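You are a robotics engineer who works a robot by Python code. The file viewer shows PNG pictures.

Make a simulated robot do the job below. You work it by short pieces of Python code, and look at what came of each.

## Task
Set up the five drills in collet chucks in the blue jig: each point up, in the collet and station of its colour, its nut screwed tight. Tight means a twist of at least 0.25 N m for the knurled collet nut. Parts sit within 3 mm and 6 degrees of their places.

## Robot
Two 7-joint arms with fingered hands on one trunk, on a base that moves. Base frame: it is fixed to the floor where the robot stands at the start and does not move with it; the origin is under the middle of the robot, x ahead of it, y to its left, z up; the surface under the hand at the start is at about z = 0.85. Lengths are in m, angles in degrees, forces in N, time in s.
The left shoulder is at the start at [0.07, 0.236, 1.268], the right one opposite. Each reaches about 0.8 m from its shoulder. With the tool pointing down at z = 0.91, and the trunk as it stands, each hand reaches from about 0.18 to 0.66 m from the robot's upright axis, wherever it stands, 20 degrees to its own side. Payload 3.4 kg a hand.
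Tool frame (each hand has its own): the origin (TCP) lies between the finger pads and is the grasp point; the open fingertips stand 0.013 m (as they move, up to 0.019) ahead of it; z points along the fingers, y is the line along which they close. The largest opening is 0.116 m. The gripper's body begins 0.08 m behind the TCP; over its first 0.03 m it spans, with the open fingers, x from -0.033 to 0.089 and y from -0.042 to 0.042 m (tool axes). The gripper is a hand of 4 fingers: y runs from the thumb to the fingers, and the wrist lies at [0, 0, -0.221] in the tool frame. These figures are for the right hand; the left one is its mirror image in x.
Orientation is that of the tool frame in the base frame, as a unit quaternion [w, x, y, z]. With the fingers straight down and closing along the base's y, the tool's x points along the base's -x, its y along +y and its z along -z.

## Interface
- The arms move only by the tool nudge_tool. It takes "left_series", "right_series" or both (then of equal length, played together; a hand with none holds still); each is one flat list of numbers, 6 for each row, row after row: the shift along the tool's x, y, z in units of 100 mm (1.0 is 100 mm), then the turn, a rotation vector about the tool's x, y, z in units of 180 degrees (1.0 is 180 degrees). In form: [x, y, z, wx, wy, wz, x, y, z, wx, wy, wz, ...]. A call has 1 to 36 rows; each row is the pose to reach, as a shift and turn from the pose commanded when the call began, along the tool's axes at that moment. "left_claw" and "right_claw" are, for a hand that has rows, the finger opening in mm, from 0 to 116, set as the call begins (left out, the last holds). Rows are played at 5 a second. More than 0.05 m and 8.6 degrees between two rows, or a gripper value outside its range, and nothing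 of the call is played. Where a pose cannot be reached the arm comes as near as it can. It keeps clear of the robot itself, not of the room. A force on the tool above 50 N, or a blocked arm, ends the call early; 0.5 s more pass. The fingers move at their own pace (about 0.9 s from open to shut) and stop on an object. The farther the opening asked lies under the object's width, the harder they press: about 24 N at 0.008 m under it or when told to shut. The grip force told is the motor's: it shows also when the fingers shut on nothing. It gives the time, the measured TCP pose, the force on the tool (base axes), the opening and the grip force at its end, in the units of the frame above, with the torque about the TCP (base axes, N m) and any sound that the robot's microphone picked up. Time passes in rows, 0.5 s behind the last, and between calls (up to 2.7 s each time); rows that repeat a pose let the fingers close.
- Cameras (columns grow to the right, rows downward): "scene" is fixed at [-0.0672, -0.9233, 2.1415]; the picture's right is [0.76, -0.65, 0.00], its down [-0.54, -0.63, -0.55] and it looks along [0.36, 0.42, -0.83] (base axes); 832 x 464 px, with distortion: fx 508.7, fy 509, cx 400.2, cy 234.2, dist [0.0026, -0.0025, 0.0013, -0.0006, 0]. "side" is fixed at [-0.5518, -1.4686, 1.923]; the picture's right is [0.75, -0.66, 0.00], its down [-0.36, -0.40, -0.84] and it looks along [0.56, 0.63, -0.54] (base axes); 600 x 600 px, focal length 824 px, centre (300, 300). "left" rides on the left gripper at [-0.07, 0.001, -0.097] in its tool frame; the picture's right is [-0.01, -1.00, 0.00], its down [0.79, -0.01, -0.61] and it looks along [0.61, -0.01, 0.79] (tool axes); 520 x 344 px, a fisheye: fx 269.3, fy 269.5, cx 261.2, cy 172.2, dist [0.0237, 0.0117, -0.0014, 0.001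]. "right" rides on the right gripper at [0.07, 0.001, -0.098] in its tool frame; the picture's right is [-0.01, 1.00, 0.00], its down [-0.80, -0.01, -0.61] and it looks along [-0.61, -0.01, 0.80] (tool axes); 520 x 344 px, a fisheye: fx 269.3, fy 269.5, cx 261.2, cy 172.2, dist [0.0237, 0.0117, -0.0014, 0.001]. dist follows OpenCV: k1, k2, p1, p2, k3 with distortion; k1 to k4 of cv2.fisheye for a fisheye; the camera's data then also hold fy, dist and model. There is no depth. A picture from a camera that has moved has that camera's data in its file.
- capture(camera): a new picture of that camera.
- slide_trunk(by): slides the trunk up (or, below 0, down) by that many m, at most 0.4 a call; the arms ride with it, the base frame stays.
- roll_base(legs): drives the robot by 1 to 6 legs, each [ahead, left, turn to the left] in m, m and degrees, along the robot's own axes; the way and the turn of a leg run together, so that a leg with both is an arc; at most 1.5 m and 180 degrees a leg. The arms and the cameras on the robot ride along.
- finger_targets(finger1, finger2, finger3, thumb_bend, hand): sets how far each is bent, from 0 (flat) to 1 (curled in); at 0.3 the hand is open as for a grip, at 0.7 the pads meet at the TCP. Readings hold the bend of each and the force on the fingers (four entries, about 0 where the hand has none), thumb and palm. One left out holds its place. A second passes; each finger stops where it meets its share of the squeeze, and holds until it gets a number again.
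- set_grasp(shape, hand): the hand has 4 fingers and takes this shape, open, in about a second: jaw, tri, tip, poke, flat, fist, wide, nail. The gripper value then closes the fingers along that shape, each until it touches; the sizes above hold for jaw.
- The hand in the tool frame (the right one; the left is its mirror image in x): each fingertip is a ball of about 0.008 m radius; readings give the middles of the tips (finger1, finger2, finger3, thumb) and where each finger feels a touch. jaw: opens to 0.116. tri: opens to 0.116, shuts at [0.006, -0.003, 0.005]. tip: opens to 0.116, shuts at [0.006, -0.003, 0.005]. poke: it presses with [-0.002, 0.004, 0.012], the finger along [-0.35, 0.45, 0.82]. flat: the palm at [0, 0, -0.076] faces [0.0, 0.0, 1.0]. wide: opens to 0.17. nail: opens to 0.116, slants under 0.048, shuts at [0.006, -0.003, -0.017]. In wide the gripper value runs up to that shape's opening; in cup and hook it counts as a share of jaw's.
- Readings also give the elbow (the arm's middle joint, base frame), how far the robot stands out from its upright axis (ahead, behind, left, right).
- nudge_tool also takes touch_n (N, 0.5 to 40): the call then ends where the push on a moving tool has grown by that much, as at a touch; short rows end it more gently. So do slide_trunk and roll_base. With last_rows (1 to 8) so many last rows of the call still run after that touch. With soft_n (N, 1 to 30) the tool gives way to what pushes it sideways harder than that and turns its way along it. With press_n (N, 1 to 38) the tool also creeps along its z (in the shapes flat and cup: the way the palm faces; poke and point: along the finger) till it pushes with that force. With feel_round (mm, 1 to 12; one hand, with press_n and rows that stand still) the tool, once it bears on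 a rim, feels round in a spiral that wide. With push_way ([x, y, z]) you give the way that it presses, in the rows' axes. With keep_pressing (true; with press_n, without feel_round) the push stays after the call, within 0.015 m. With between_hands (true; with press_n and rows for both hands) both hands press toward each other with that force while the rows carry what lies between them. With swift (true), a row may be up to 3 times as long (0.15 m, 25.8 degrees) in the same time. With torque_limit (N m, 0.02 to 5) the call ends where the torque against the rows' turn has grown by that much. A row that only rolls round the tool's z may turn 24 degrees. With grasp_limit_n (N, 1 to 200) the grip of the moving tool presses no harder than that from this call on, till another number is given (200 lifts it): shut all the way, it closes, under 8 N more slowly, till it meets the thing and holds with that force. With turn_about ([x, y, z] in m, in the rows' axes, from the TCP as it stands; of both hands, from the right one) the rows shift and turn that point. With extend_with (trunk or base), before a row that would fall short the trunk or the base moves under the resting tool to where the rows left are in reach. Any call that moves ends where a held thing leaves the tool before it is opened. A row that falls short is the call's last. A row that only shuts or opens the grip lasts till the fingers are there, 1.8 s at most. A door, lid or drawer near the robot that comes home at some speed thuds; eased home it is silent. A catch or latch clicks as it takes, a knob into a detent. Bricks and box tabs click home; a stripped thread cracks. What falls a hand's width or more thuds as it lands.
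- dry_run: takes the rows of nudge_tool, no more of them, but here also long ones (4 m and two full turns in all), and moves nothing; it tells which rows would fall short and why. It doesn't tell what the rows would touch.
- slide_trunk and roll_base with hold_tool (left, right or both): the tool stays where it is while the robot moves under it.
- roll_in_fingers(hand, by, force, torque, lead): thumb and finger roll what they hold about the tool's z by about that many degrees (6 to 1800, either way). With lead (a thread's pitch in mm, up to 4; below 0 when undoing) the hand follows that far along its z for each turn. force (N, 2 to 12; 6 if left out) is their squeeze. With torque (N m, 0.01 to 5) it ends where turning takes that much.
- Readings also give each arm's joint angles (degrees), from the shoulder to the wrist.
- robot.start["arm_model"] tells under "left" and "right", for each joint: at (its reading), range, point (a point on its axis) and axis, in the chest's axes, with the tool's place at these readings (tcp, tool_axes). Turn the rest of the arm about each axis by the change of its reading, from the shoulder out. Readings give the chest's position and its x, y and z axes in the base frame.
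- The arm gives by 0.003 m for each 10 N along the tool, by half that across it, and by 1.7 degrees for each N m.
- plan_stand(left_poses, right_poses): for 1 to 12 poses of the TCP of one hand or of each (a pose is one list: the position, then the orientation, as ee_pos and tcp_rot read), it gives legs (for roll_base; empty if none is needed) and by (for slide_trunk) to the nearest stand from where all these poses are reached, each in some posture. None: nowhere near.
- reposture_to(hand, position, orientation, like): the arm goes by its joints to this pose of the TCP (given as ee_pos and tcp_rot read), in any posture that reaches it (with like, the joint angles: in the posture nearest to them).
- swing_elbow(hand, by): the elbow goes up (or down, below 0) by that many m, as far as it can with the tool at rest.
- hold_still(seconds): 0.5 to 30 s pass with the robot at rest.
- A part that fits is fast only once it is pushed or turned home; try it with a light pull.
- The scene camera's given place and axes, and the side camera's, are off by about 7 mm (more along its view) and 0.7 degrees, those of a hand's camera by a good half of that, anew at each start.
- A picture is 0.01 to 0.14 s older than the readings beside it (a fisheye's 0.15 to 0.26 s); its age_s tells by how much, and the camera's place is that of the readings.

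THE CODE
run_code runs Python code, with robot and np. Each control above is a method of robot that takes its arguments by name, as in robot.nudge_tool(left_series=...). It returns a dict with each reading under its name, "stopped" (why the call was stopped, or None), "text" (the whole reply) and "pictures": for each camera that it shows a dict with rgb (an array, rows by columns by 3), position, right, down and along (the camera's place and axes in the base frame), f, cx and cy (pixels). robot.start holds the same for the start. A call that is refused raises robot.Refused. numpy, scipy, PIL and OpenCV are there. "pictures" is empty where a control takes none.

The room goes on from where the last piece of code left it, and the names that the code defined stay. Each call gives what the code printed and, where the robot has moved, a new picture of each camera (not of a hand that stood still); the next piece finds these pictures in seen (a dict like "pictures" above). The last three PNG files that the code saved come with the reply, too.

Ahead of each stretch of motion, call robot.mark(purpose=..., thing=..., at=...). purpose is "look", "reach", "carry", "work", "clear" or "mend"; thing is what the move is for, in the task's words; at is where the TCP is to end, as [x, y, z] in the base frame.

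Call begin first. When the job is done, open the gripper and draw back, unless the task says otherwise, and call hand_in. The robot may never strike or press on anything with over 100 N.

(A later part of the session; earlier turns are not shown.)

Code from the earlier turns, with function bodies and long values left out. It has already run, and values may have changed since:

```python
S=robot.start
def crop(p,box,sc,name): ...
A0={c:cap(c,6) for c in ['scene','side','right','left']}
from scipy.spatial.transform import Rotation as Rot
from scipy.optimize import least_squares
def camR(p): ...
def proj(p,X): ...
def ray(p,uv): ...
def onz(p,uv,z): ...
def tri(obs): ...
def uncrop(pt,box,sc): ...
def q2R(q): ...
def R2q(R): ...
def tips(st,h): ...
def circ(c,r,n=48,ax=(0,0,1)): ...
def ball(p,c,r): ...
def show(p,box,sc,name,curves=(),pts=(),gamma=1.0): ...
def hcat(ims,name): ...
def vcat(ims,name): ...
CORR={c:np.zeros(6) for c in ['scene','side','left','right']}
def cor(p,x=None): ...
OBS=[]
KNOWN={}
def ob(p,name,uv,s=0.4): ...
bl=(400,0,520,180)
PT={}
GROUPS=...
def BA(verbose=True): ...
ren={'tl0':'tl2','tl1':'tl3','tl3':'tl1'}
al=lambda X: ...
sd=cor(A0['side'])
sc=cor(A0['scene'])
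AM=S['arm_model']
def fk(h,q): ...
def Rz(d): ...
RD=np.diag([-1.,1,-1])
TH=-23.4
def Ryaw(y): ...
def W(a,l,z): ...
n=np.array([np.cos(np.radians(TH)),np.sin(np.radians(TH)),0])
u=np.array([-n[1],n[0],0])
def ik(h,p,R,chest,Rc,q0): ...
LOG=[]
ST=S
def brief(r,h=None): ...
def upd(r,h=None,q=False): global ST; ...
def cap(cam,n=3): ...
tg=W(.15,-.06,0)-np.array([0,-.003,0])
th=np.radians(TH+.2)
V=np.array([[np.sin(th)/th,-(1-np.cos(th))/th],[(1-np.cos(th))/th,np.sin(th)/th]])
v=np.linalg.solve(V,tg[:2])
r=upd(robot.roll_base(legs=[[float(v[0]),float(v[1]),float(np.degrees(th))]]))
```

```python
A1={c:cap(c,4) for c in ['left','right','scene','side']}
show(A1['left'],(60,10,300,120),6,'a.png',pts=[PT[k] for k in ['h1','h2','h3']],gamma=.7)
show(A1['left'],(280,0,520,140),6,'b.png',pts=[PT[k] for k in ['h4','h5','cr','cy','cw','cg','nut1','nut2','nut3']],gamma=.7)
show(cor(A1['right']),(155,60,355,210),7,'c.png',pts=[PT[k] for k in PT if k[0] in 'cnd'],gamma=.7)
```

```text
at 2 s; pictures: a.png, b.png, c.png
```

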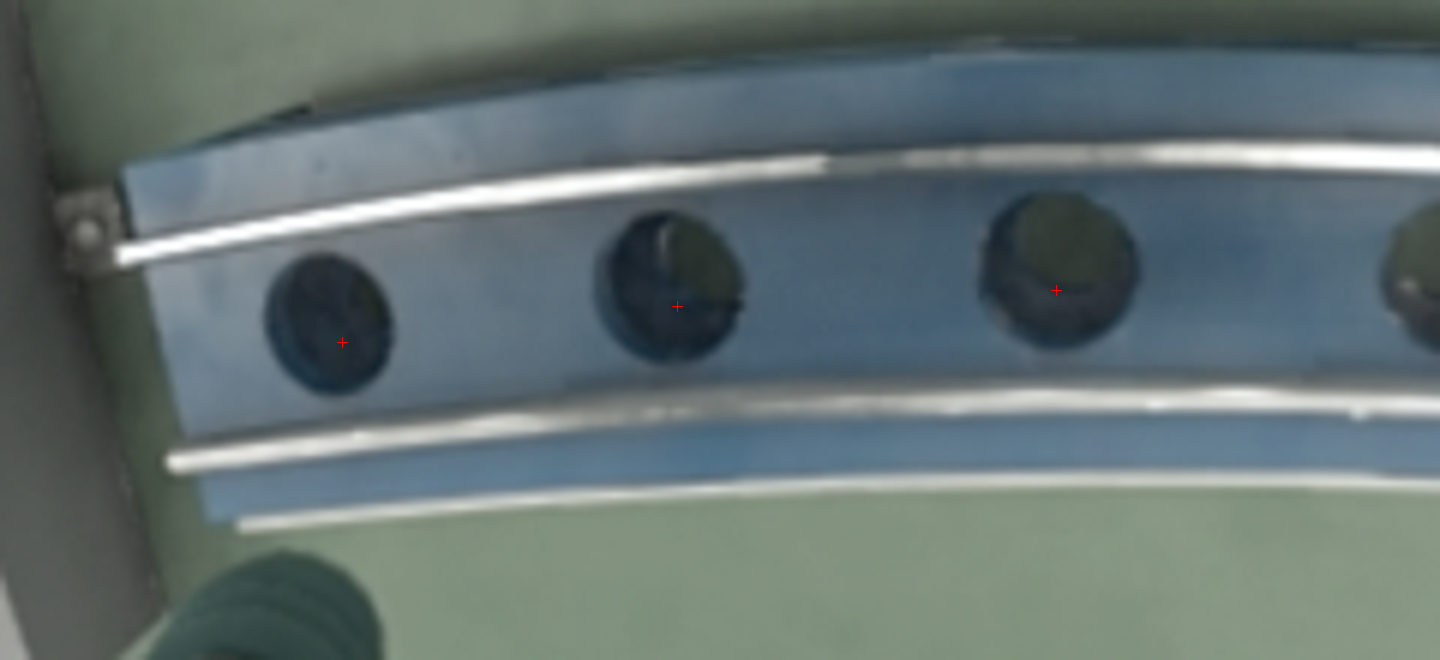

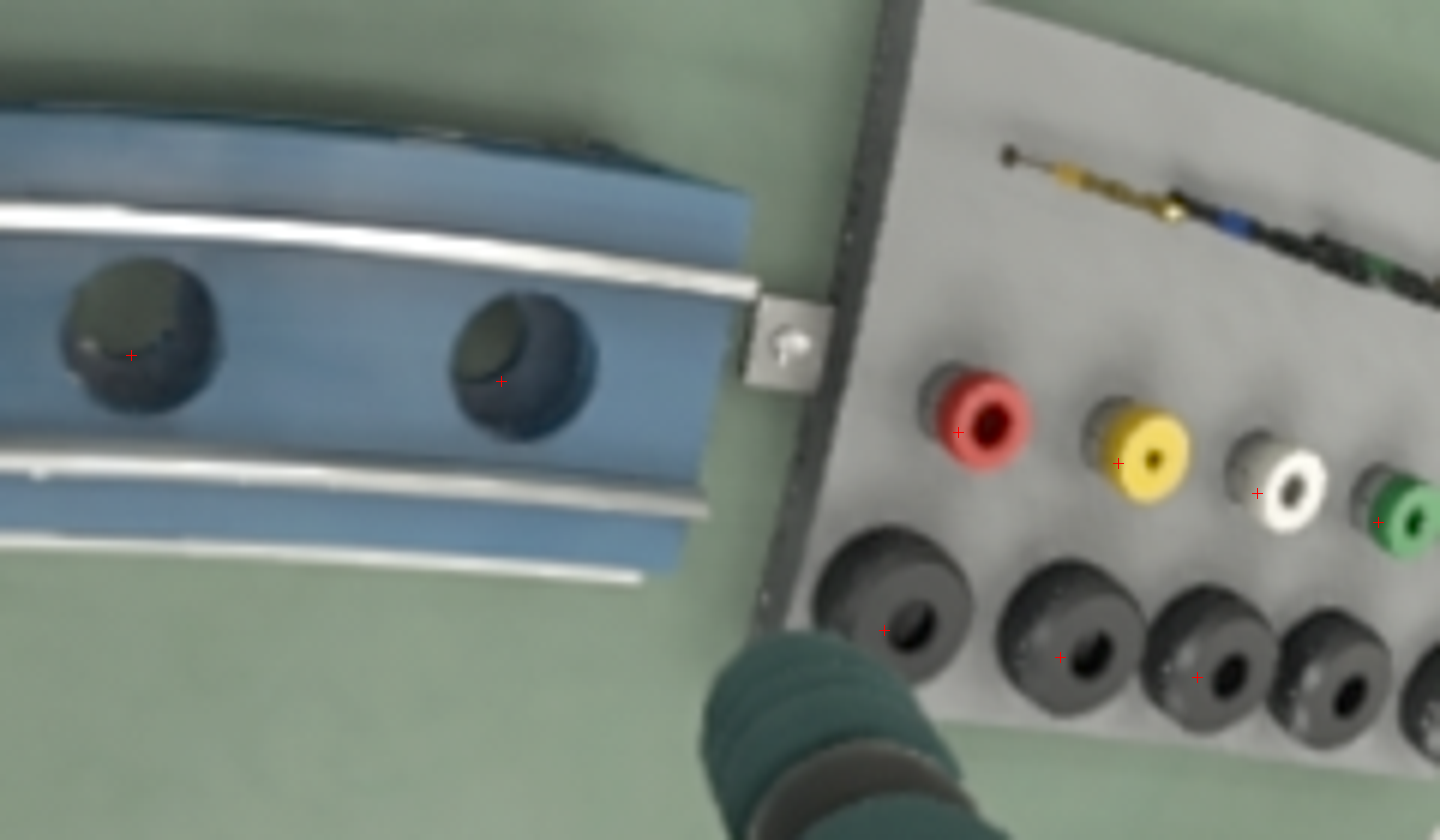

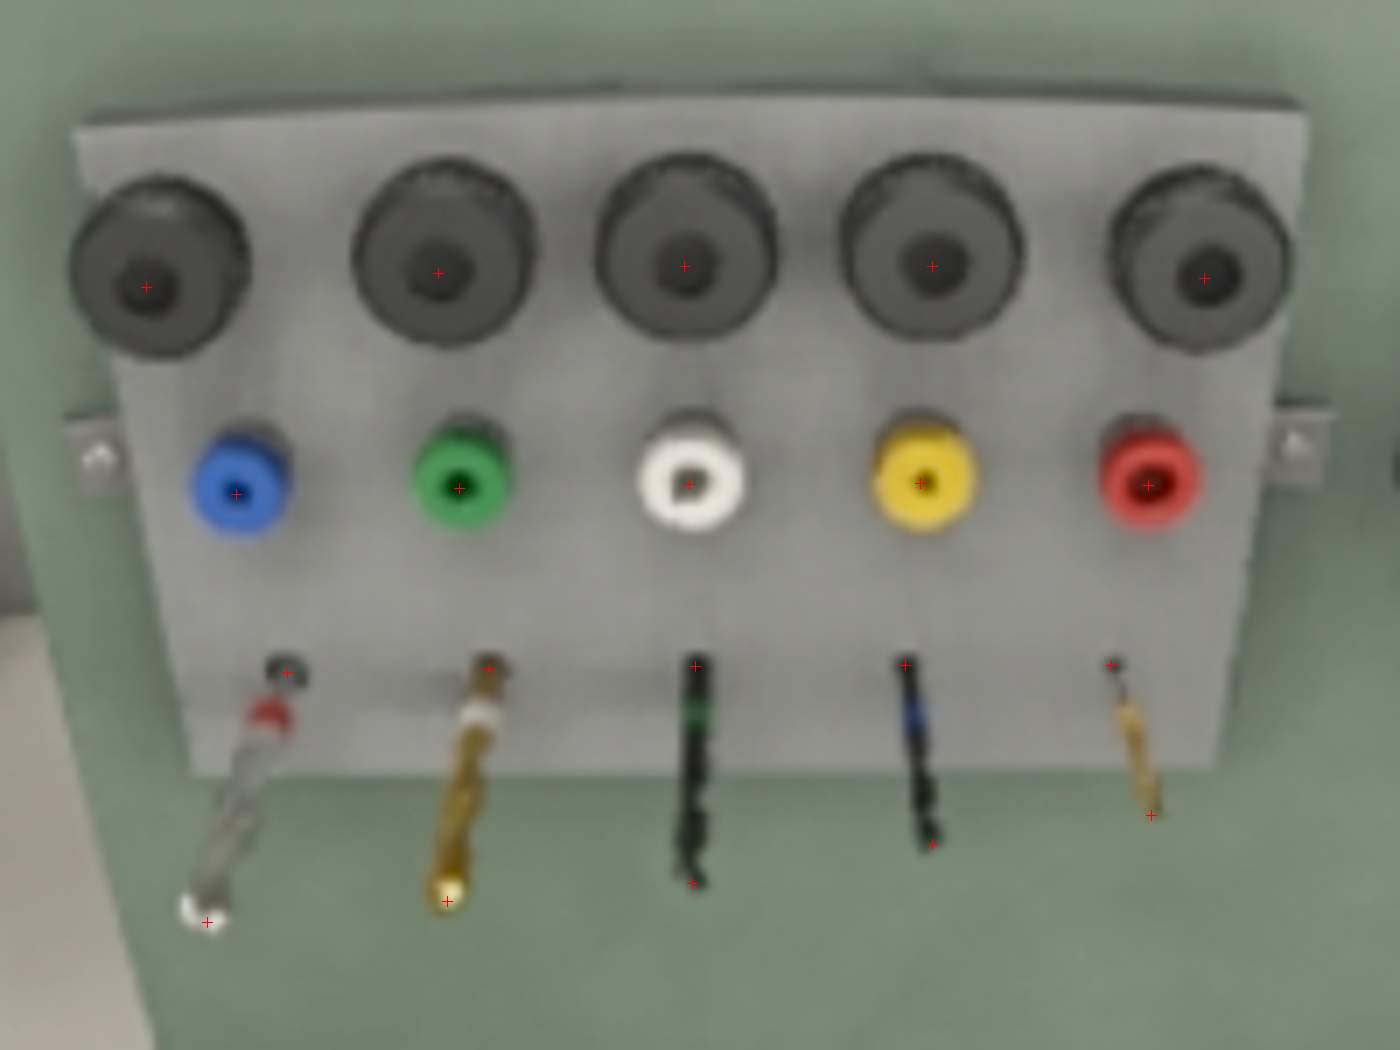

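```python
from scipy.ndimage import map_coordinates, gaussian_filter1d
def sample(rgb,uv):
    return np.stack([map_coordinates(rgb[...,k].astype(float),[uv[:,1],uv[:,0]],order=3,mode='nearest') for k in range(3)],1)
from scipy.ndimage import spline_filter
def sampler(p,g=1.0):
    im=255*(p['rgb']/255.)**g
    co=[spline_filter(im[...,k],order=3,mode='nearest') for k in range(3)]
    return lambda uv: np.stack([map_coordinates(c,[uv[:,1],uv[:,0]],order=3,mode='nearest',prefilter=False) for c in co],1)
def fitcirc(p,c,r,pol=0,srch=3.0,arc=None,fixr=False,N=60,it=3,g=1.0):
    # p corrected view; horizontal circle at height c[2]; pol=+1: brighter outside; arc: (a0,a1) deg in bench frame (0=ahead)
    c=np.array(c,float); sm=sampler(p,g)
    ang=np.radians(np.linspace(0,360,N,endpoint=False) if arc is None else np.concatenate([np.arange(a,b,360/N) for a,b in np.atleast_2d(arc)]))
    D=np.outer(np.cos(ang),n)+np.outer(np.sin(ang),u); Tn=np.outer(-np.sin(ang),n)+np.outer(np.cos(ang),u)
    for k in range(it):
        q=proj(p,c+r*D); t=proj(p,c+r*D+1e-4*Tn)-q; nr=np.c_[t[:,1],-t[:,0]]; nr/=np.linalg.norm(nr,axis=1)[:,None]
        nr*=np.sign(np.sum(nr*(q-proj(p,c)),1))[:,None]
        s=np.arange(-srch-1,srch+1.01,.1); pr=sm((q[:,None]+s[None,:,None]*nr[:,None]).reshape(-1,2)).reshape(len(q),len(s),3)
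        gr=gaussian_filter1d(pr,5,axis=1,order=1)*10
        G=np.linalg.norm(gr,axis=2) if pol==0 else pol*gr.sum(2)/1.73
        G[:,:10]=-1e9; G[:,-10:]=-1e9
        i=G.argmax(1); w=G[np.arange(len(q)),i]; ok=(i>10)&(i<len(s)-11)&(w>2)&(q[:,0]>1)&(q[:,1]>1)&(q[:,0]<p['rgb'].shape[1]-2)&(q[:,1]<p['rgb'].shape[0]-2)
        E=q+s[i][:,None]*nr; X=onz(p,E,c[2])
        sc_=np.abs(np.sum((proj(p,c+(r+1e-4)*D)-q)*nr,1))/1e-4
        def f(x): return ((np.linalg.norm(X[:,:2]-x[:2],axis=1)-(r if fixr else x[2]))*sc_)[ok]
        so=least_squares(f,np.r_[c[:2],r],loss='cauchy',f_scale=.3,x_scale=.001); c[:2]=so.x[:2]; r=r if fixr else so.x[2]; srch=max(1.3,srch*.6)
    return c,r,float(np.median(np.abs(so.fun))),int(ok.sum())
pL=cor(A1['left']); cs=[]
b1_=(60,10,300,120); b2_=(280,0,520,140)
for k,uv in [('h1',uncrop((330,324),b1_,6)),('h2',uncrop((669,287),b1_,6)),('h3',uncrop((1059,270),b1_,6)),('h4',uncrop((141,335),b2_,6)),('h5',uncrop((523,365),b2_,6))]:
    c,r_,e,m=fitcirc(pL,onz(pL,uv,PT[k][2])[0],.016,pol=1); print(k,al(c),r_,e,m,proj(pL,c)-uv); ob(A1['left'],k,proj(pL,c)[0],.25)
for k,c in [('cr',(991,425)),('cy',(1154,459)),('cw',(1293,492)),('cg',(1414,522)),('nut1',(911,626)),('nut2',(1091,655)),('nut3',(1230,676)),('nut4',(1350,694)),('dby',(1009,156)),('dty',(1176,211))]: ob(A1['left'],k,uncrop(c,b2_,6),.35 if k!='dty' else .8)
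b3_=(155,60,355,210)
for k,c in [('cr',(1151,485)),('cy',(925,483)),('cw',(690,485)),('cg',(461,487)),('cb',(238,493)),('nut1',(1209,276)),('nut2',(936,264)),('nut3',(687,265)),('nut4',(440,272)),('nut5',(148,286)),('dby',(1114,665)),('dbb',(906,665)),('dbg',(697,667)),('dbw',(489,668)),('dbr',(287,672)),('tA',(1309,116)),('tB',(1217,766)),('tC',(193,774)),('tD',(74,133))]: ob(A1['right'],k,uncrop(c,b3_,7),.3 if k[0]!='t' else .5)
for k,c in [('dty',(1155,816)),('dtb',(930,846)),('dtg',(692,884)),('dtw',(446,902)),('dtr',(203,922))]: ob(A1['right'],k,uncrop(c,b3_,7),.8)
BA()
show(cor(A1['left']),(0,10,110,160),6,'a.png',pts=[PT[k] for k in PT if k[0]=='b'],gamma=.6)
show(cor(A1['right']),(350,90,520,200),6,'b.png',pts=[PT[k] for k in PT if k[0] in 'hb'],gamma=.7)
```

```text
h1 [[0.5555 0.1009 0.9214]] 0.01627800105047934 0.09479435507622513 60 [[-0.4335  0.1535]]
h2 [[0.5553 0.0214 0.9214]] 0.016296142236074163 0.09926608014862902 59 [[-0.3829  0.2655]]
h3 [[ 0.5549 -0.0586  0.9215]] 0.016287376856115473 0.10214930427046555 57 [[-0.3402  0.1745]]
h4 [[ 0.5548 -0.1386  0.9215]] 0.016451096464645862 0.11065303560835485 60 [[0.204  0.2833]]
h5 [[ 0.5545 -0.2191  0.9214]] 0.016402302416341875 0.09869615856276776 60 [[0.1552 0.401 ]]
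cost 31.2680544871108 339
[('side', 'tB', array([-2.2, -0.4])), ('scene', 'tA', array([-0.4, -0.9])), ('scene', 'tD', array([-0.8,  0.9]))]
scene [-5.3  2.9 -2.2] [-0.61 -0.16  0.14]
side [ 1.8 -0.5  5.2] [0.1  0.36 0.1 ]
left [ 0.7 -1.3  9.8] [-0.09 -0.33 -0.22]
right [ 3.  -1.9 -1. ] [ 0.17  0.09 -0.13]
b1 [0.5836 0.1069 0.971 ] [3.2 4.3 3.4]
b2 [0.6556 0.0755 0.971 ] [3.4 4.2 3.4]
b3 [0.7289 0.0433 0.971 ] [3.7 4.3 3.4]
b4 [0.5895 0.0217 0.971 ] [3.1 3.9 3.4]
b5 [ 0.6624 -0.0107  0.971 ] [3.4 4.  3.4]
blk1 [ 0.7133 -0.0763  0.9175] [5.3 5.6 5.4]
blk1b [ 0.713 -0.077  0.854] [6.4 6.8 6.4]
cb [ 0.2708 -0.7482  0.8874] [1.7 1.4 2. ]
cg [ 0.2931 -0.6969  0.8874] [1.7 1.3 2. ]
cr [ 0.36   -0.5432  0.8874] [1.7 1.2 2. ]
cw [ 0.3154 -0.6458  0.8875] [1.7 1.2 2. ]
cy [ 0.3376 -0.5944  0.8875] [1.7 1.2 2. ]
dbb [ 0.3969 -0.6204  0.8691] [1.9 1.3 2. ]
dbg [ 0.3746 -0.6718  0.8691] [1.9 1.4 2. ]
dbr [ 0.3303 -0.7744  0.8691] [1.9 1.5 2.1]
dbw [ 0.3523 -0.723   0.8691] [1.9 1.4 2. ]
dby [ 0.4195 -0.5688  0.8692] [1.8 1.3 2. ]
dtb [ 0.3975 -0.6202  0.9455] [2.4 1.6 2.8]
dtg [ 0.3758 -0.6713  0.958 ] [2.1 1.5 2.3]
dtr [ 0.3306 -0.7736  0.9726] [2.  1.7 2.2]
dtw [ 0.3527 -0.7224  0.9652] [2.  1.6 2.3]
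dty [ 0.4198 -0.5691  0.9343] [1.9 1.4 2.1]
h1 [ 0.5453 -0.129   0.9216] [2.  2.  1.9]
h2 [ 0.5143 -0.2005  0.9215] [1.9 1.7 1.9]
h3 [ 0.483  -0.2721  0.9216] [1.7 1.5 1.9]
h4 [ 0.4521 -0.3435  0.9215] [1.7 1.3 1.9]
h5 [ 0.421  -0.4151  0.9216] [1.6 1.2 1.9]
nut1 [ 0.3123 -0.5139  0.8888] [1.5 1.1 2. ]
nut2 [ 0.2858 -0.5714  0.8889] [1.5 1.1 2. ]
nut3 [ 0.2634 -0.6228  0.8889] [1.5 1.1 2. ]
nut4 [ 0.2414 -0.6743  0.8889] [1.5 1.2 2. ]
nut5 [ 0.2137 -0.738   0.8889] [1.6 1.3 2. ]
tA [ 0.291  -0.4775  0.8691] [1.5 1.2 2. ]
tB [ 0.4641 -0.553   0.8691] [2.2 1.7 2.1]
tC [ 0.3488 -0.8181  0.8692] [2.1 1.7 2.1]
tD [ 0.1765 -0.7424  0.8691] [1.6 1.4 2. ]
at 2 s; pictures: a.png, b.png
```

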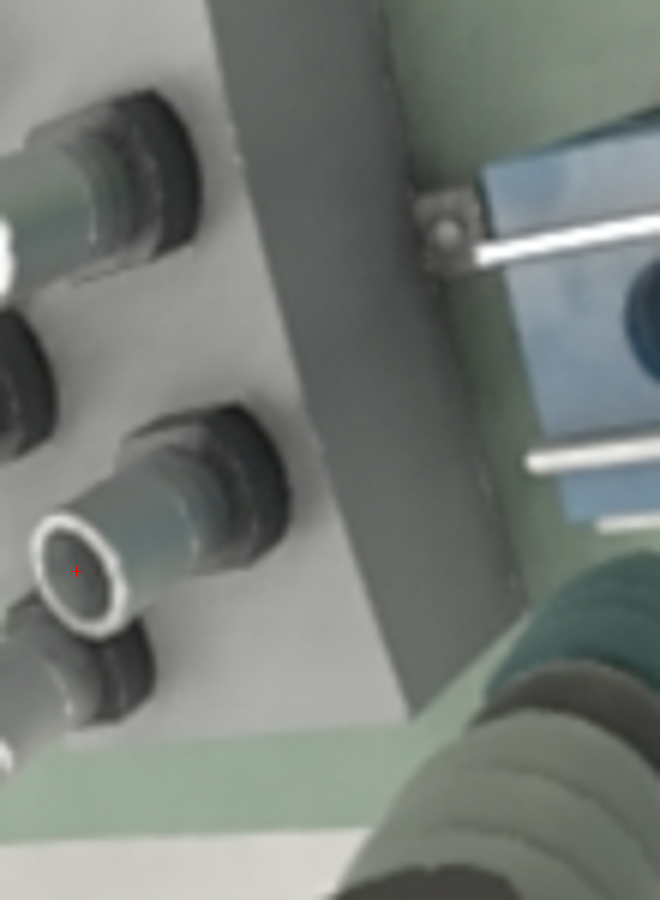

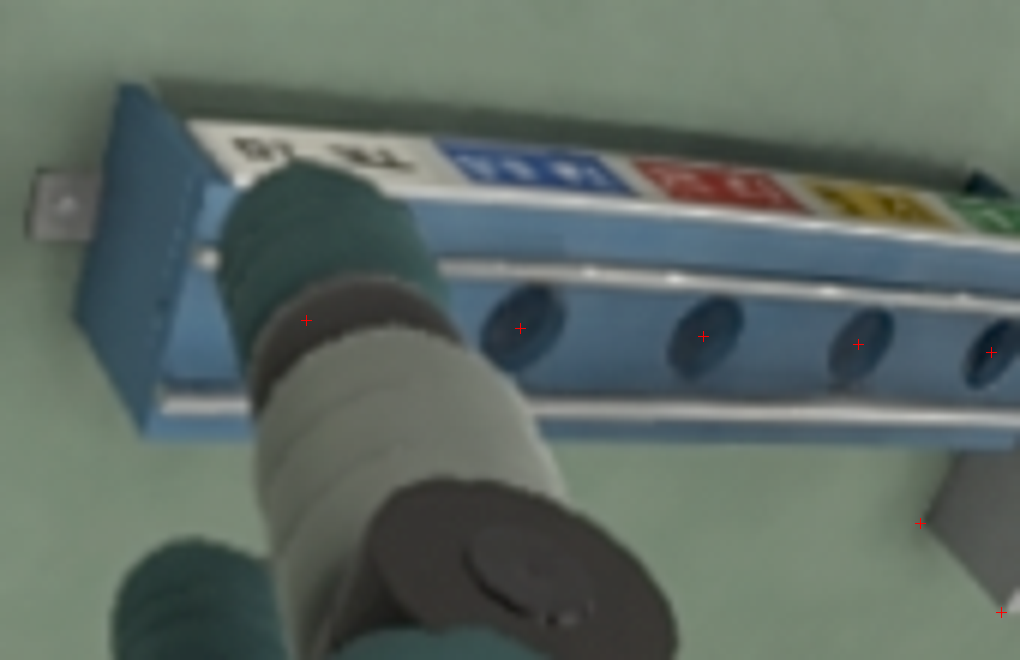

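```python
from scipy.spatial.transform import Slerp
def pose(h,st=None):
    st=st or ST; return np.array(st[h+'_ee_pos']),q2R(st[h+'_tcp_rot'])
def path(p0,R0,wps,v=0.04,w=7.0,blend=0.03,nmin=2,N=None):
    # wps: list of (pos,R or None); corners rounded; eased in and out
    P=[p0]+[np.array(x[0],float) for x in wps]; Rs=[R0]
    for x in wps: Rs.append(Rs[-1] if x[1] is None else x[1])
    L=[max(np.linalg.norm(P[i+1]-P[i]),np.degrees(Rot.from_matrix(Rs[i].T@Rs[i+1]).magnitude())/w*v,1e-6) for i in range(len(wps))]
    s=np.r_[0,np.cumsum(L)]; sl=Slerp(s,Rot.from_matrix(Rs)); P=np.array(P)
    lin=lambda t:np.array([np.interp(t,s,P[:,k]) for k in range(3)])
    def at(t):
        for i in range(1,len(s)-1):
            b=min(blend,L[i-1]*.5,L[i]*.5)
            if abs(t-s[i])<b:
                k=(t-s[i]+b)/(2*b); return (1-k)**2*lin(s[i]-b)+2*k*(1-k)*P[i]+k*k*lin(s[i]+b)
        return lin(t)
    if N is None:
        N=max(nmin,int(np.ceil(s[-1]/v))+ (3 if s[-1]>2*v else 1))
    m=np.minimum(np.minimum(np.arange(N)+1,N-np.arange(N))/3.,1); ts=np.cumsum(m)/m.sum()*s[-1]
    return [(at(t),sl(min(t,s[-1])).as_matrix()) for t in ts]
def ser(p0,R0,ps):
    o=[]
    for p,R in ps: o+=list(R0.T@(p-p0)*10)+list(Rot.from_matrix(R0.T@R).as_rotvec()/np.pi)
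    return [round(float(x),5) for x in o]
def go(h,wps,claw=None,v=0.04,w=7.0,blend=.03,dry=False,hold=0,q=False,N=None,**kw):
    p0,R0=pose(h); ps=path(p0,R0,wps,v,w,blend,N=N); ps+= [ps[-1]]*hold
    a={h+'_series':ser(p0,R0,ps)}
    if dry:
        r=robot.dry_run(**a); print(len(ps),'rows:',r['text'][:600]); return r
    if claw is not None: a[h+'_claw']=claw
    return upd(robot.nudge_tool(**a,**kw),h,q)
def rel(h,rows,claw=None,q=False,**kw):
    # rows: base-frame shifts from the commanded pose
    p0,R0=pose(h); a={h+'_series':ser(p0,R0,[(p0+np.array(d,float),R0) for d in rows])}
    if claw is not None: a[h+'_claw']=claw
    return upd(robot.nudge_tool(**a,**kw),h,q)
def mark(purpose,thing,at): robot.mark(purpose=purpose,thing=thing,at=[round(float(x),4) for x in at])
Z=np.array([0,0,1.])
def atz(p,z): return np.array([p[0],p[1],z])
ob(A1['left'],'b4',uncrop((79,575),(0,10,110,160),6),.35)
pR=cor(A1['right'])
for k in ['h4','h3','h2']:
    c,r_,e,m=fitcirc(pR,PT[k],.016,pol=1,srch=2); print(k,al(c),r_,e,m); ob(A1['right'],k,proj(pR,c)[0],.35)
BA(False)
tgt=atz(PT['b5'],1.07)
go('left',[(tgt,Ryaw(0))],dry=True)
mark('reach','chuck body',atz(PT['b5'],.957))
go('left',[(tgt,Ryaw(0))],claw=45)
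B1=cap('left',4); show(cor(B1),(100,0,420,250),4,'a.png',curves=[circ(PT['b%d'%i],.016) for i in range(1,6)],gamma=.6)
```

```text
h4 [[ 0.5506 -0.1348  0.9215]] 0.01587524897983152 0.19848458386287737 57
h3 [[ 0.551  -0.0569  0.9216]] 0.015757024200376807 0.10978679070401898 58
h2 [[0.5513 0.0214 0.9215]] 0.015533763197530514 0.12519181669198792 54
12 rows: every row is in reach
left fingertips at the last pose, as now bent (base frame): [[0.705, 0.04, 1.065], [0.67, 0.056, 1.065], [0.618, -0.066, 1.065], [0.653, -0.081, 1.065]]
t=6.0 stop=None
 left alz=[0.61   0.2506 1.0712] yaw=-0.1 tilt=0.1,0.1 F=[-0.6, -0.2, -0.3] T=[0.03, -0.02, 0.02] w=0.0443 g=0.0 q=[84, 66, -79, 105, -91, 96, -52]
 extra: {"left joints allow a turn about the tool's z of": [120.0, -220.0]}
at 6 s; pictures: scene, left, side, a.png
```

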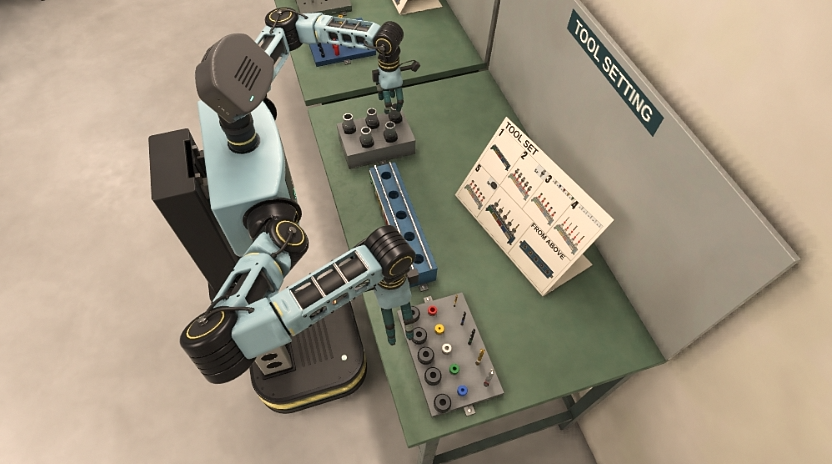

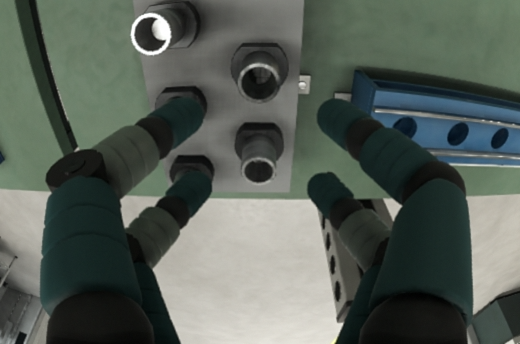

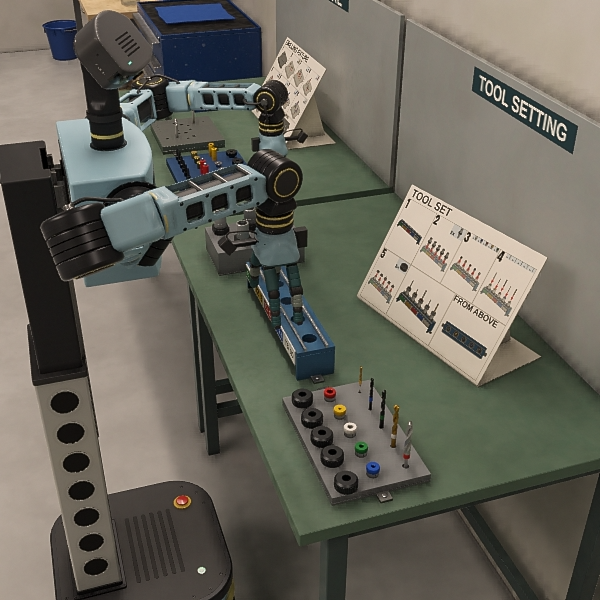

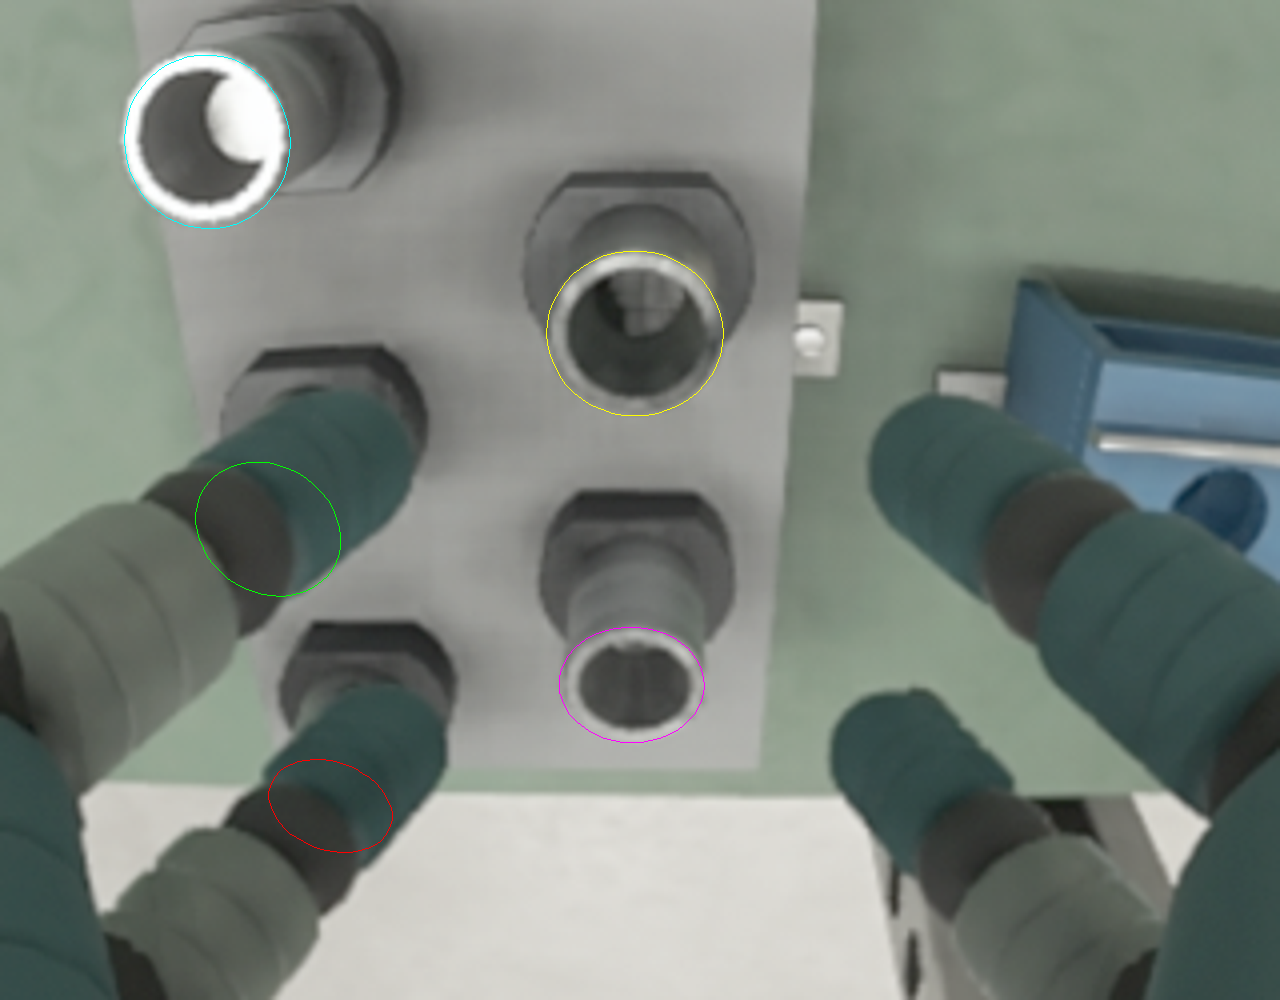

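```python
pL=cor(B1)
for k in ['b3','b4','b5']:
    c,r_,e,m=fitcirc(pL,PT[k],.0123,pol=1,srch=3,arc=None if k!='b3' else (100,260)); print(k,al(c),r_,e,m); ob(B1,k,proj(pL,c)[0],.25)
    print('  outer',*[al(x) if i==0 else x for i,x in enumerate(fitcirc(pL,PT[k],.016,pol=-1,srch=2))])
for k in ['h2','h3']:
    c,r_,e,m=fitcirc(pL,PT[k],.016,pol=1,srch=3); print(k,al(c),r_,e,m); ob(B1,k,proj(pL,c)[0],.3)
BA(False); print(CORR['left']*1000)
for k in ['b4','b5','h1','h5']: print(k,al(PT[k]))
print(ST['left_fingertips'])
pL=cor(B1)
show(pL,(150,80,380,230),6,'a.png',curves=[ball(pL,t,.008) for t in tips(ST,'left')],gamma=.6)
fl=lambda c,z:[circ(atz(c,z),.025),np.array([atz(c,z)+.021*n-.014*u,atz(c,z)+.021*n+.014*u])]
show(pL,(210,30,310,200),6,'b.png',curves=fl(PT['b5'],.932)+fl(PT['b4'],.932)+fl(PT['b4'],.9175),gamma=.6)
s_=cap('side',4); show(cor(s_),(200,180,330,290),8,'c.png',gamma=.7)
```

```text
b3 [[0.6527 0.3286 0.9718]] 0.012722752343946571 0.11363203559259283 27
  outer [[0.6525 0.3287 0.9718]] 0.015522939298008874 0.10065401388464329 60
b4 [[0.5318 0.2521 0.9718]] 0.01249903854931995 0.09158295700727068 59
  outer [[0.5317 0.2521 0.9718]] 0.01536003711745221 0.20847480291557108 57
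b5 [[0.6121 0.252  0.9718]] 0.012669420051841808 0.09158207673115969 60
  outer [[0.6125 0.2519 0.9718]] 0.015111389226707978 0.11114529899786799 45
h2 [[0.5521 0.0167 0.9216]] 0.015921660523422875 0.09446237257534487 60
h3 [[ 0.552  -0.0618  0.9216]] 0.015857659918451658 0.08557566920852272 60
[ 4.1829  1.1138 10.6591  0.4393 -7.7157 -2.1062]
b4 [[0.5307 0.249  0.9734]]
b5 [[0.6105 0.2487 0.9734]]
h1 [[0.5508 0.0938 0.9243]]
h5 [[ 0.5495 -0.2161  0.9243]]
[[-0.019, 0.0301, 0.0055], [0.0193, 0.0301, 0.0054], [0.0188, -0.03, 0.0051], [-0.0194, -0.03, 0.0046]]
at 6 s; pictures: a.png, b.png, c.png
```

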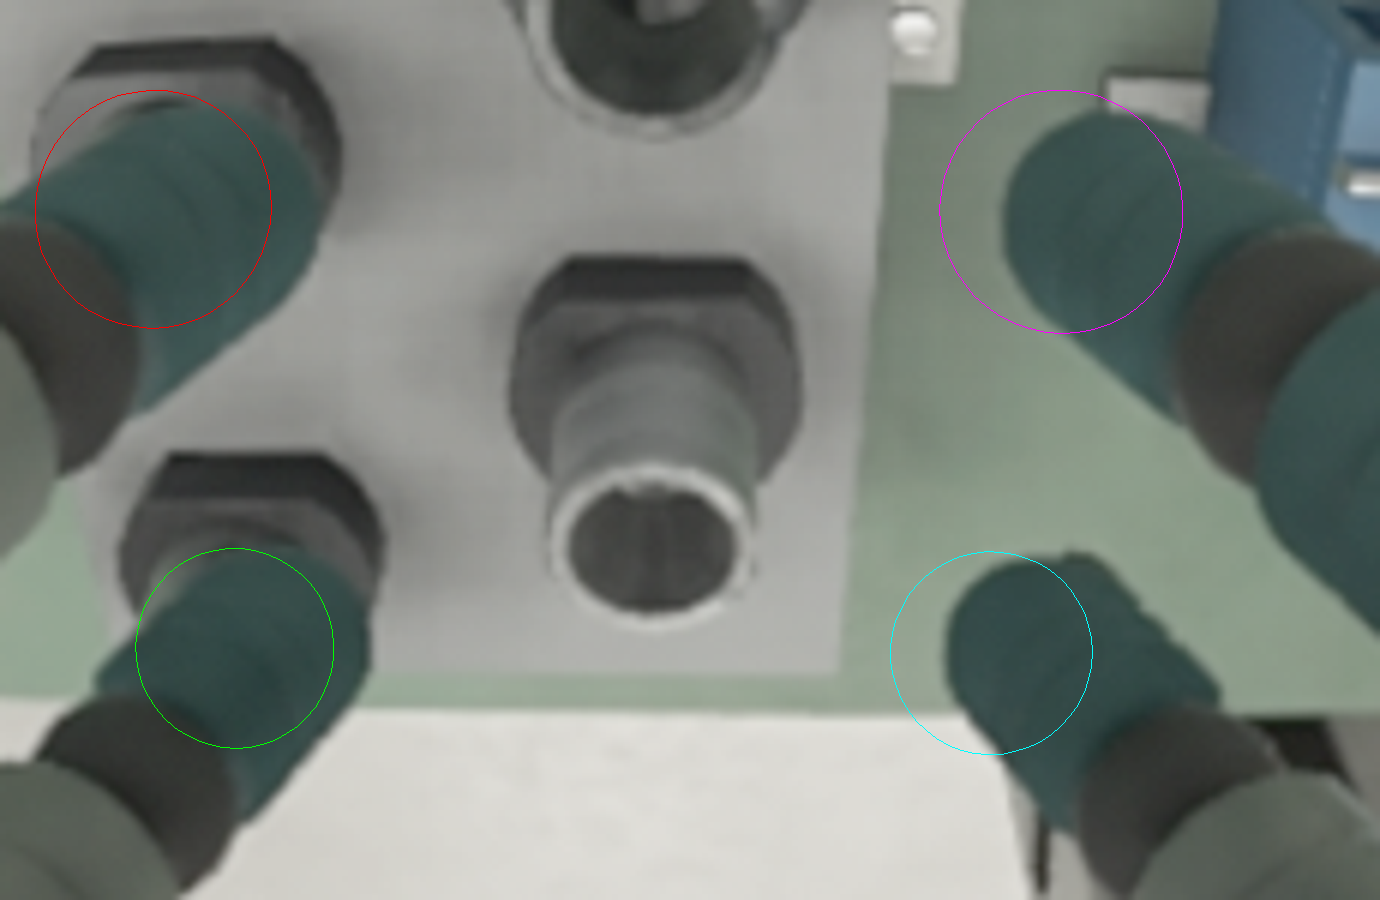

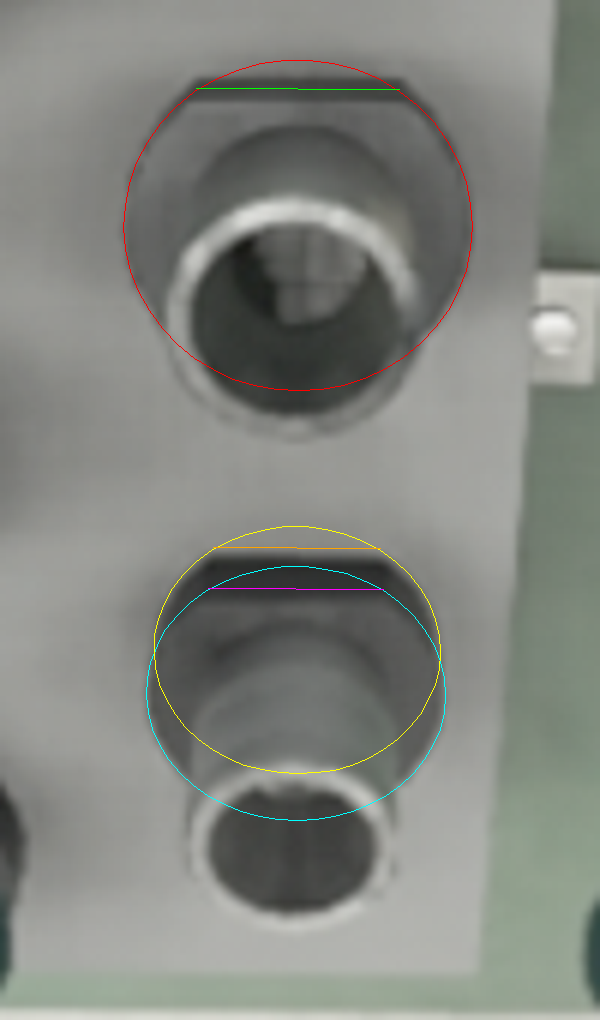

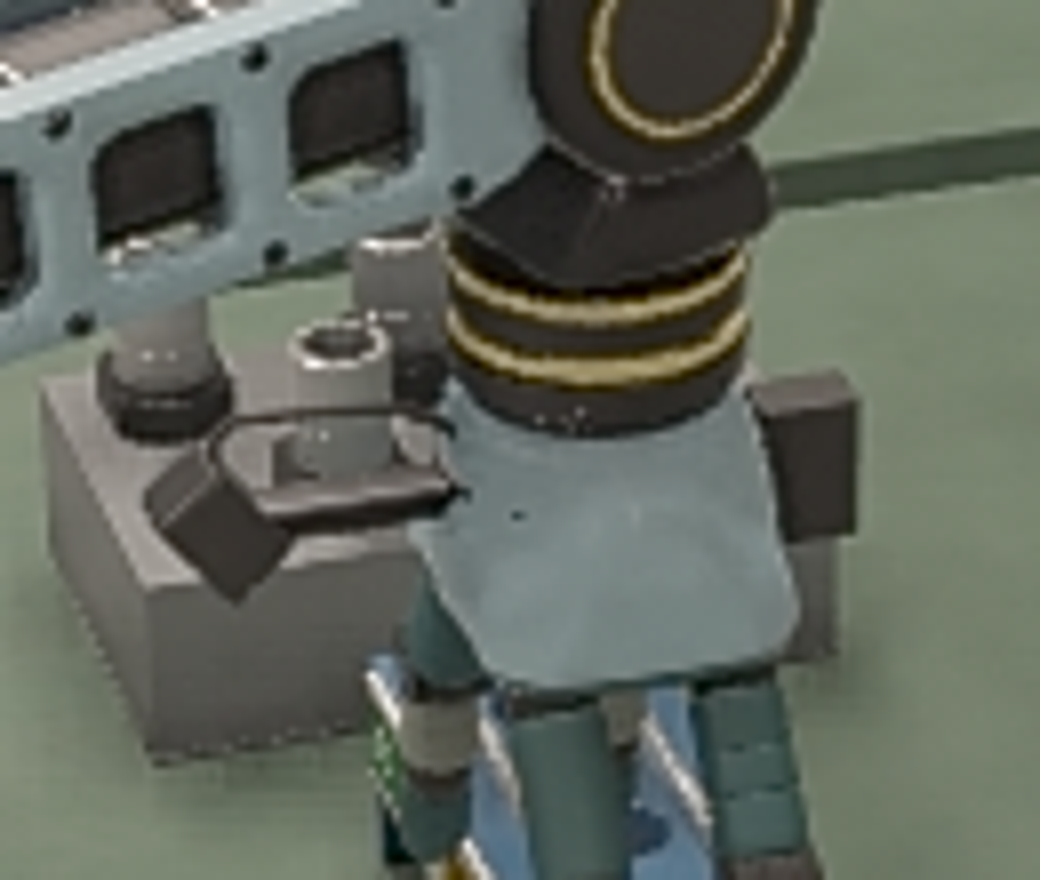

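```python
from scipy.sparse import lil_matrix
TOOLOBS=[] # (view, tool-frame point, uv, sigma)
def toolpt(p,x):
    st=p['st']; h=p['cam']; return np.array(st[h+'_ee_pos'])+q2R(st[h+'_tcp_rot'])@np.array(x)
VN={}
def corv(p):
    x=CORR[p['cam']]+VN.get(id(p),np.zeros(6)); return cor(p,x)
ZOBS=[] # (name, axis vector, value, sigma)
def BA(verbose=True,show_=None):
    names=sorted({o[1] for o in OBS if o[1] not in KNOWN}); cams=list(CORR)
    for nn in names:
        if nn not in PT:
            oo=[(cor(o[0]),o[2]) for o in OBS if o[1]==nn]
            PT[nn]=tri(oo)[0] if len(oo)>1 else onz(oo[0][0],oo[0][1],0.95)[0]
    views={}
    for o in OBS: views.setdefault(id(o[0]),[]).append(o)
    hv=[k for k,oo in views.items() if oo[0][0]['cam'] in('left','right')]
    x=np.r_[np.concatenate([CORR[c] for c in cams]),np.concatenate([PT[k] for k in names]),np.concatenate([VN.get(k,np.zeros(6)) for k in hv])]
    o2=24+3*len(names); ni={k:24+3*i for i,k in enumerate(names)}
    for it in range(6):
        rows=[];rs=[];bad=[]
        def add(r,J): 
            for a,b in zip(r,J): rs.append(a); rows.append(b)
        for vid,oo in views.items():
            p=oo[0][0]; ci=6*cams.index(p['cam']); vi=o2+6*hv.index(vid) if vid in hv else None
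            c=x[ci:ci+6]+(x[vi:vi+6] if vi else 0); X=np.array([KNOWN[o[1]] if o[1] in KNOWN else x[ni[o[1]]:ni[o[1]]+3] for o in oo])
            pc=cor(p,c); q=proj(pc,X); e=q-np.array([o[2] for o in oo]); h=1e-6
            Jc=np.stack([(proj(cor(p,c+h*np.eye(6)[k]),X)-q)/h for k in range(6)],2); Jp=np.stack([(proj(pc,X+h*np.eye(3)[k])-q)/h for k in range(3)],2)
            for j,o in enumerate(oo):
                z=np.hypot(*e[j])/o[3]; w=1/o[3]/np.sqrt(max(1,z/2)); J=np.zeros((2,len(x))); J[:,ci:ci+6]=Jc[j]
                if vi: J[:,vi:vi+6]=Jc[j]
                if o[1] in ni: J[:,ni[o[1]]:ni[o[1]]+3]=Jp[j]
                add(e[j]*w,J*w)
                if z>2.5: bad.append((p['cam'],o[1],e[j].round(1).tolist()))
        for p,X,uv,s in TOOLOBS:
            ci=6*cams.index(p['cam']); c=x[ci:ci+6]; Xw=toolpt(p,X); q=proj(cor(p,c),Xw)[0]; J=np.zeros((2,len(x)))
            J[:,ci:ci+6]=np.stack([(proj(cor(p,c+1e-6*np.eye(6)[k]),Xw)[0]-q)/1e-6 for k in range(6)],1); s=np.ones(2)*s; add((q-uv)/s,J/s[:,None])
            if verbose and it==5: print('tool',p['cam'],np.round(X,3),(q-uv).round(1))
        I=np.eye(len(x))
        for i,c in enumerate(cams):
            s=(1 if c in('scene','side') else .55)*np.array([.005,.005,.009,.008,.008,.008]); add(x[6*i:6*i+6]/s,I[6*i:6*i+6]/s[:,None])
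        for i,k in enumerate(hv):
            s=np.array([.0003]*3+[.0012]*3); a=o2+6*i; add(x[a:a+6]/s,I[a:a+6]/s[:,None])
        for g in GROUPS:
            ii=[ni[k]+2 for k in g if k in ni]
            if ii: J=(I[ii]-I[ii].mean(0))/.0001; add(J@x,J)
        for k,ax,val,s in ZOBS:
            J=np.zeros((1,len(x))); J[0,ni[k]:ni[k]+3]=np.array(ax)/s; add([J[0]@x-val/s],J)
        for k in names: add((x[ni[k]:ni[k]+3]-PT[k])/.05,I[ni[k]:ni[k]+3]/.05)
        J=np.array(rows); r=np.array(rs); H=J.T@J; x=x-np.linalg.solve(H,J.T@r)
    sd=np.sqrt(np.diag(np.linalg.inv(H)))
    for i,c in enumerate(cams): CORR[c]=x[6*i:6*i+6]
    for k in names: PT[k]=x[ni[k]:ni[k]+3]
    for i,k in enumerate(hv): VN[k]=x[o2+6*i:o2+6*i+6]
    if verbose:
        print('chi2',r@r,len(r)-len(x),bad)
        for i,c in enumerate(cams): print(c,(CORR[c][:3]*1000).round(1),np.degrees(CORR[c][3:]).round(2),(sd[6*i:6*i+3]*1000).round(1))
    for k in names:
        if show_ and any(k.startswith(s) for s in show_): print(k,al(PT[k])[0],(sd[ni[k]:ni[k]+3]*1000).round(1))
bx=(150,80,380,230)
for X,uv in [((-.019,.0301,.005),(203,222)),((-.019,-.0301,.005),(1122,228)),((.019,.0301,.005),(273,645)),((.019,-.0301,.005),(1045,655))]:
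    TOOLOBS.append((B1,np.array(X),uncrop(uv,bx,6),np.array([1.0,2.0])))
BA(show_=['b','h'])
```

```text
tool left [-0.019  0.03   0.005] [-0.1 -1.1]
tool left [-0.019 -0.03   0.005] [-0.3 -0.8]
tool left [0.019 0.03  0.005] [0.6 1.9]
tool left [ 0.019 -0.03   0.005] [-0.6  1.5]
chi2 89.70739839351245 341 [('side', 'tB', [-2.0, -0.5])]
scene [-4.1  3.2  0.4] [-0.58 -0.25  0.18] [3.4 3.2 2.8]
side [ 3.5  0.4 10.5] [0.15 0.27 0.2 ] [2.8 2.7 4.3]
left [ 0.2  0.6 11.4] [ 0.06 -0.37 -0.17] [0.3 0.6 0.7]
right [ 4.  -2.2 -1. ] [ 0.19  0.06 -0.09] [0.9 1.3 1. ]
b1 [0.4923 0.3294 0.9716] [1.5 1.7 0.9]
b2 [0.5706 0.3292 0.9716] [1.8 1.9 0.9]
b3 [0.6508 0.3292 0.9716] [0.7 0.6 0.9]
b4 [0.5301 0.2531 0.9716] [0.8 0.6 0.9]
b5 [0.6102 0.2528 0.9716] [0.7 0.5 0.9]
blk1 [0.6832 0.2127 0.9184] [4.5 4.9 4.7]
blk1b [0.6831 0.2119 0.8553] [5.6 6.  5.7]
h1 [0.5505 0.0975 0.9227] [0.8 0.8 0.8]
h2 [0.5505 0.0198 0.9227] [0.8 0.6 0.8]
h3 [ 0.5502 -0.058   0.9227] [0.7 0.6 0.8]
h4 [ 0.5501 -0.1354  0.9227] [0.8 0.6 0.8]
h5 [ 0.55   -0.2132  0.9227] [0.8 0.6 0.8]
at 6 s; pictures: none, as the robot has not moved
```

```python
print(al(np.array(ST['left_ee_pos'])))
g=atz(PT['b5'],.958)
go('left',[(g,Ryaw(0))],v=.03)
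B2=cap('left',3)
pL=cor(B2); c,r_,e,m=fitcirc(pL,PT['b5'],.0125,pol=1,srch=5); print(al(c),r_,e,m)
show(pL,(110,40,410,290),4,'a.png',curves=[circ(PT['b5'],.0125),circ(PT['b5'],.0155)]+[ball(pL,t,.008) for t in tips(ST,'left')],gamma=.6)
```

```text
[[0.61   0.2506 1.0712]]
t=7.9 stop=None
 left alz=[0.6098 0.2522 0.9553] yaw=-0.1 tilt=-0.1,0.0 F=[0.3, -0.2, 0.2] T=[-0.01, 0.03, 0.0] w=0.0443 g=0.1 q=[74, 65, -86, 102, -99, 80, -52]
 extra: {"left joints allow a turn about the tool's z of": [120.0, -220.0]}
[[0.611  0.252  0.9716]] 0.01244055989500566 0.09723825000435199 60
at 8 s; pictures: scene, left, side, a.png
```

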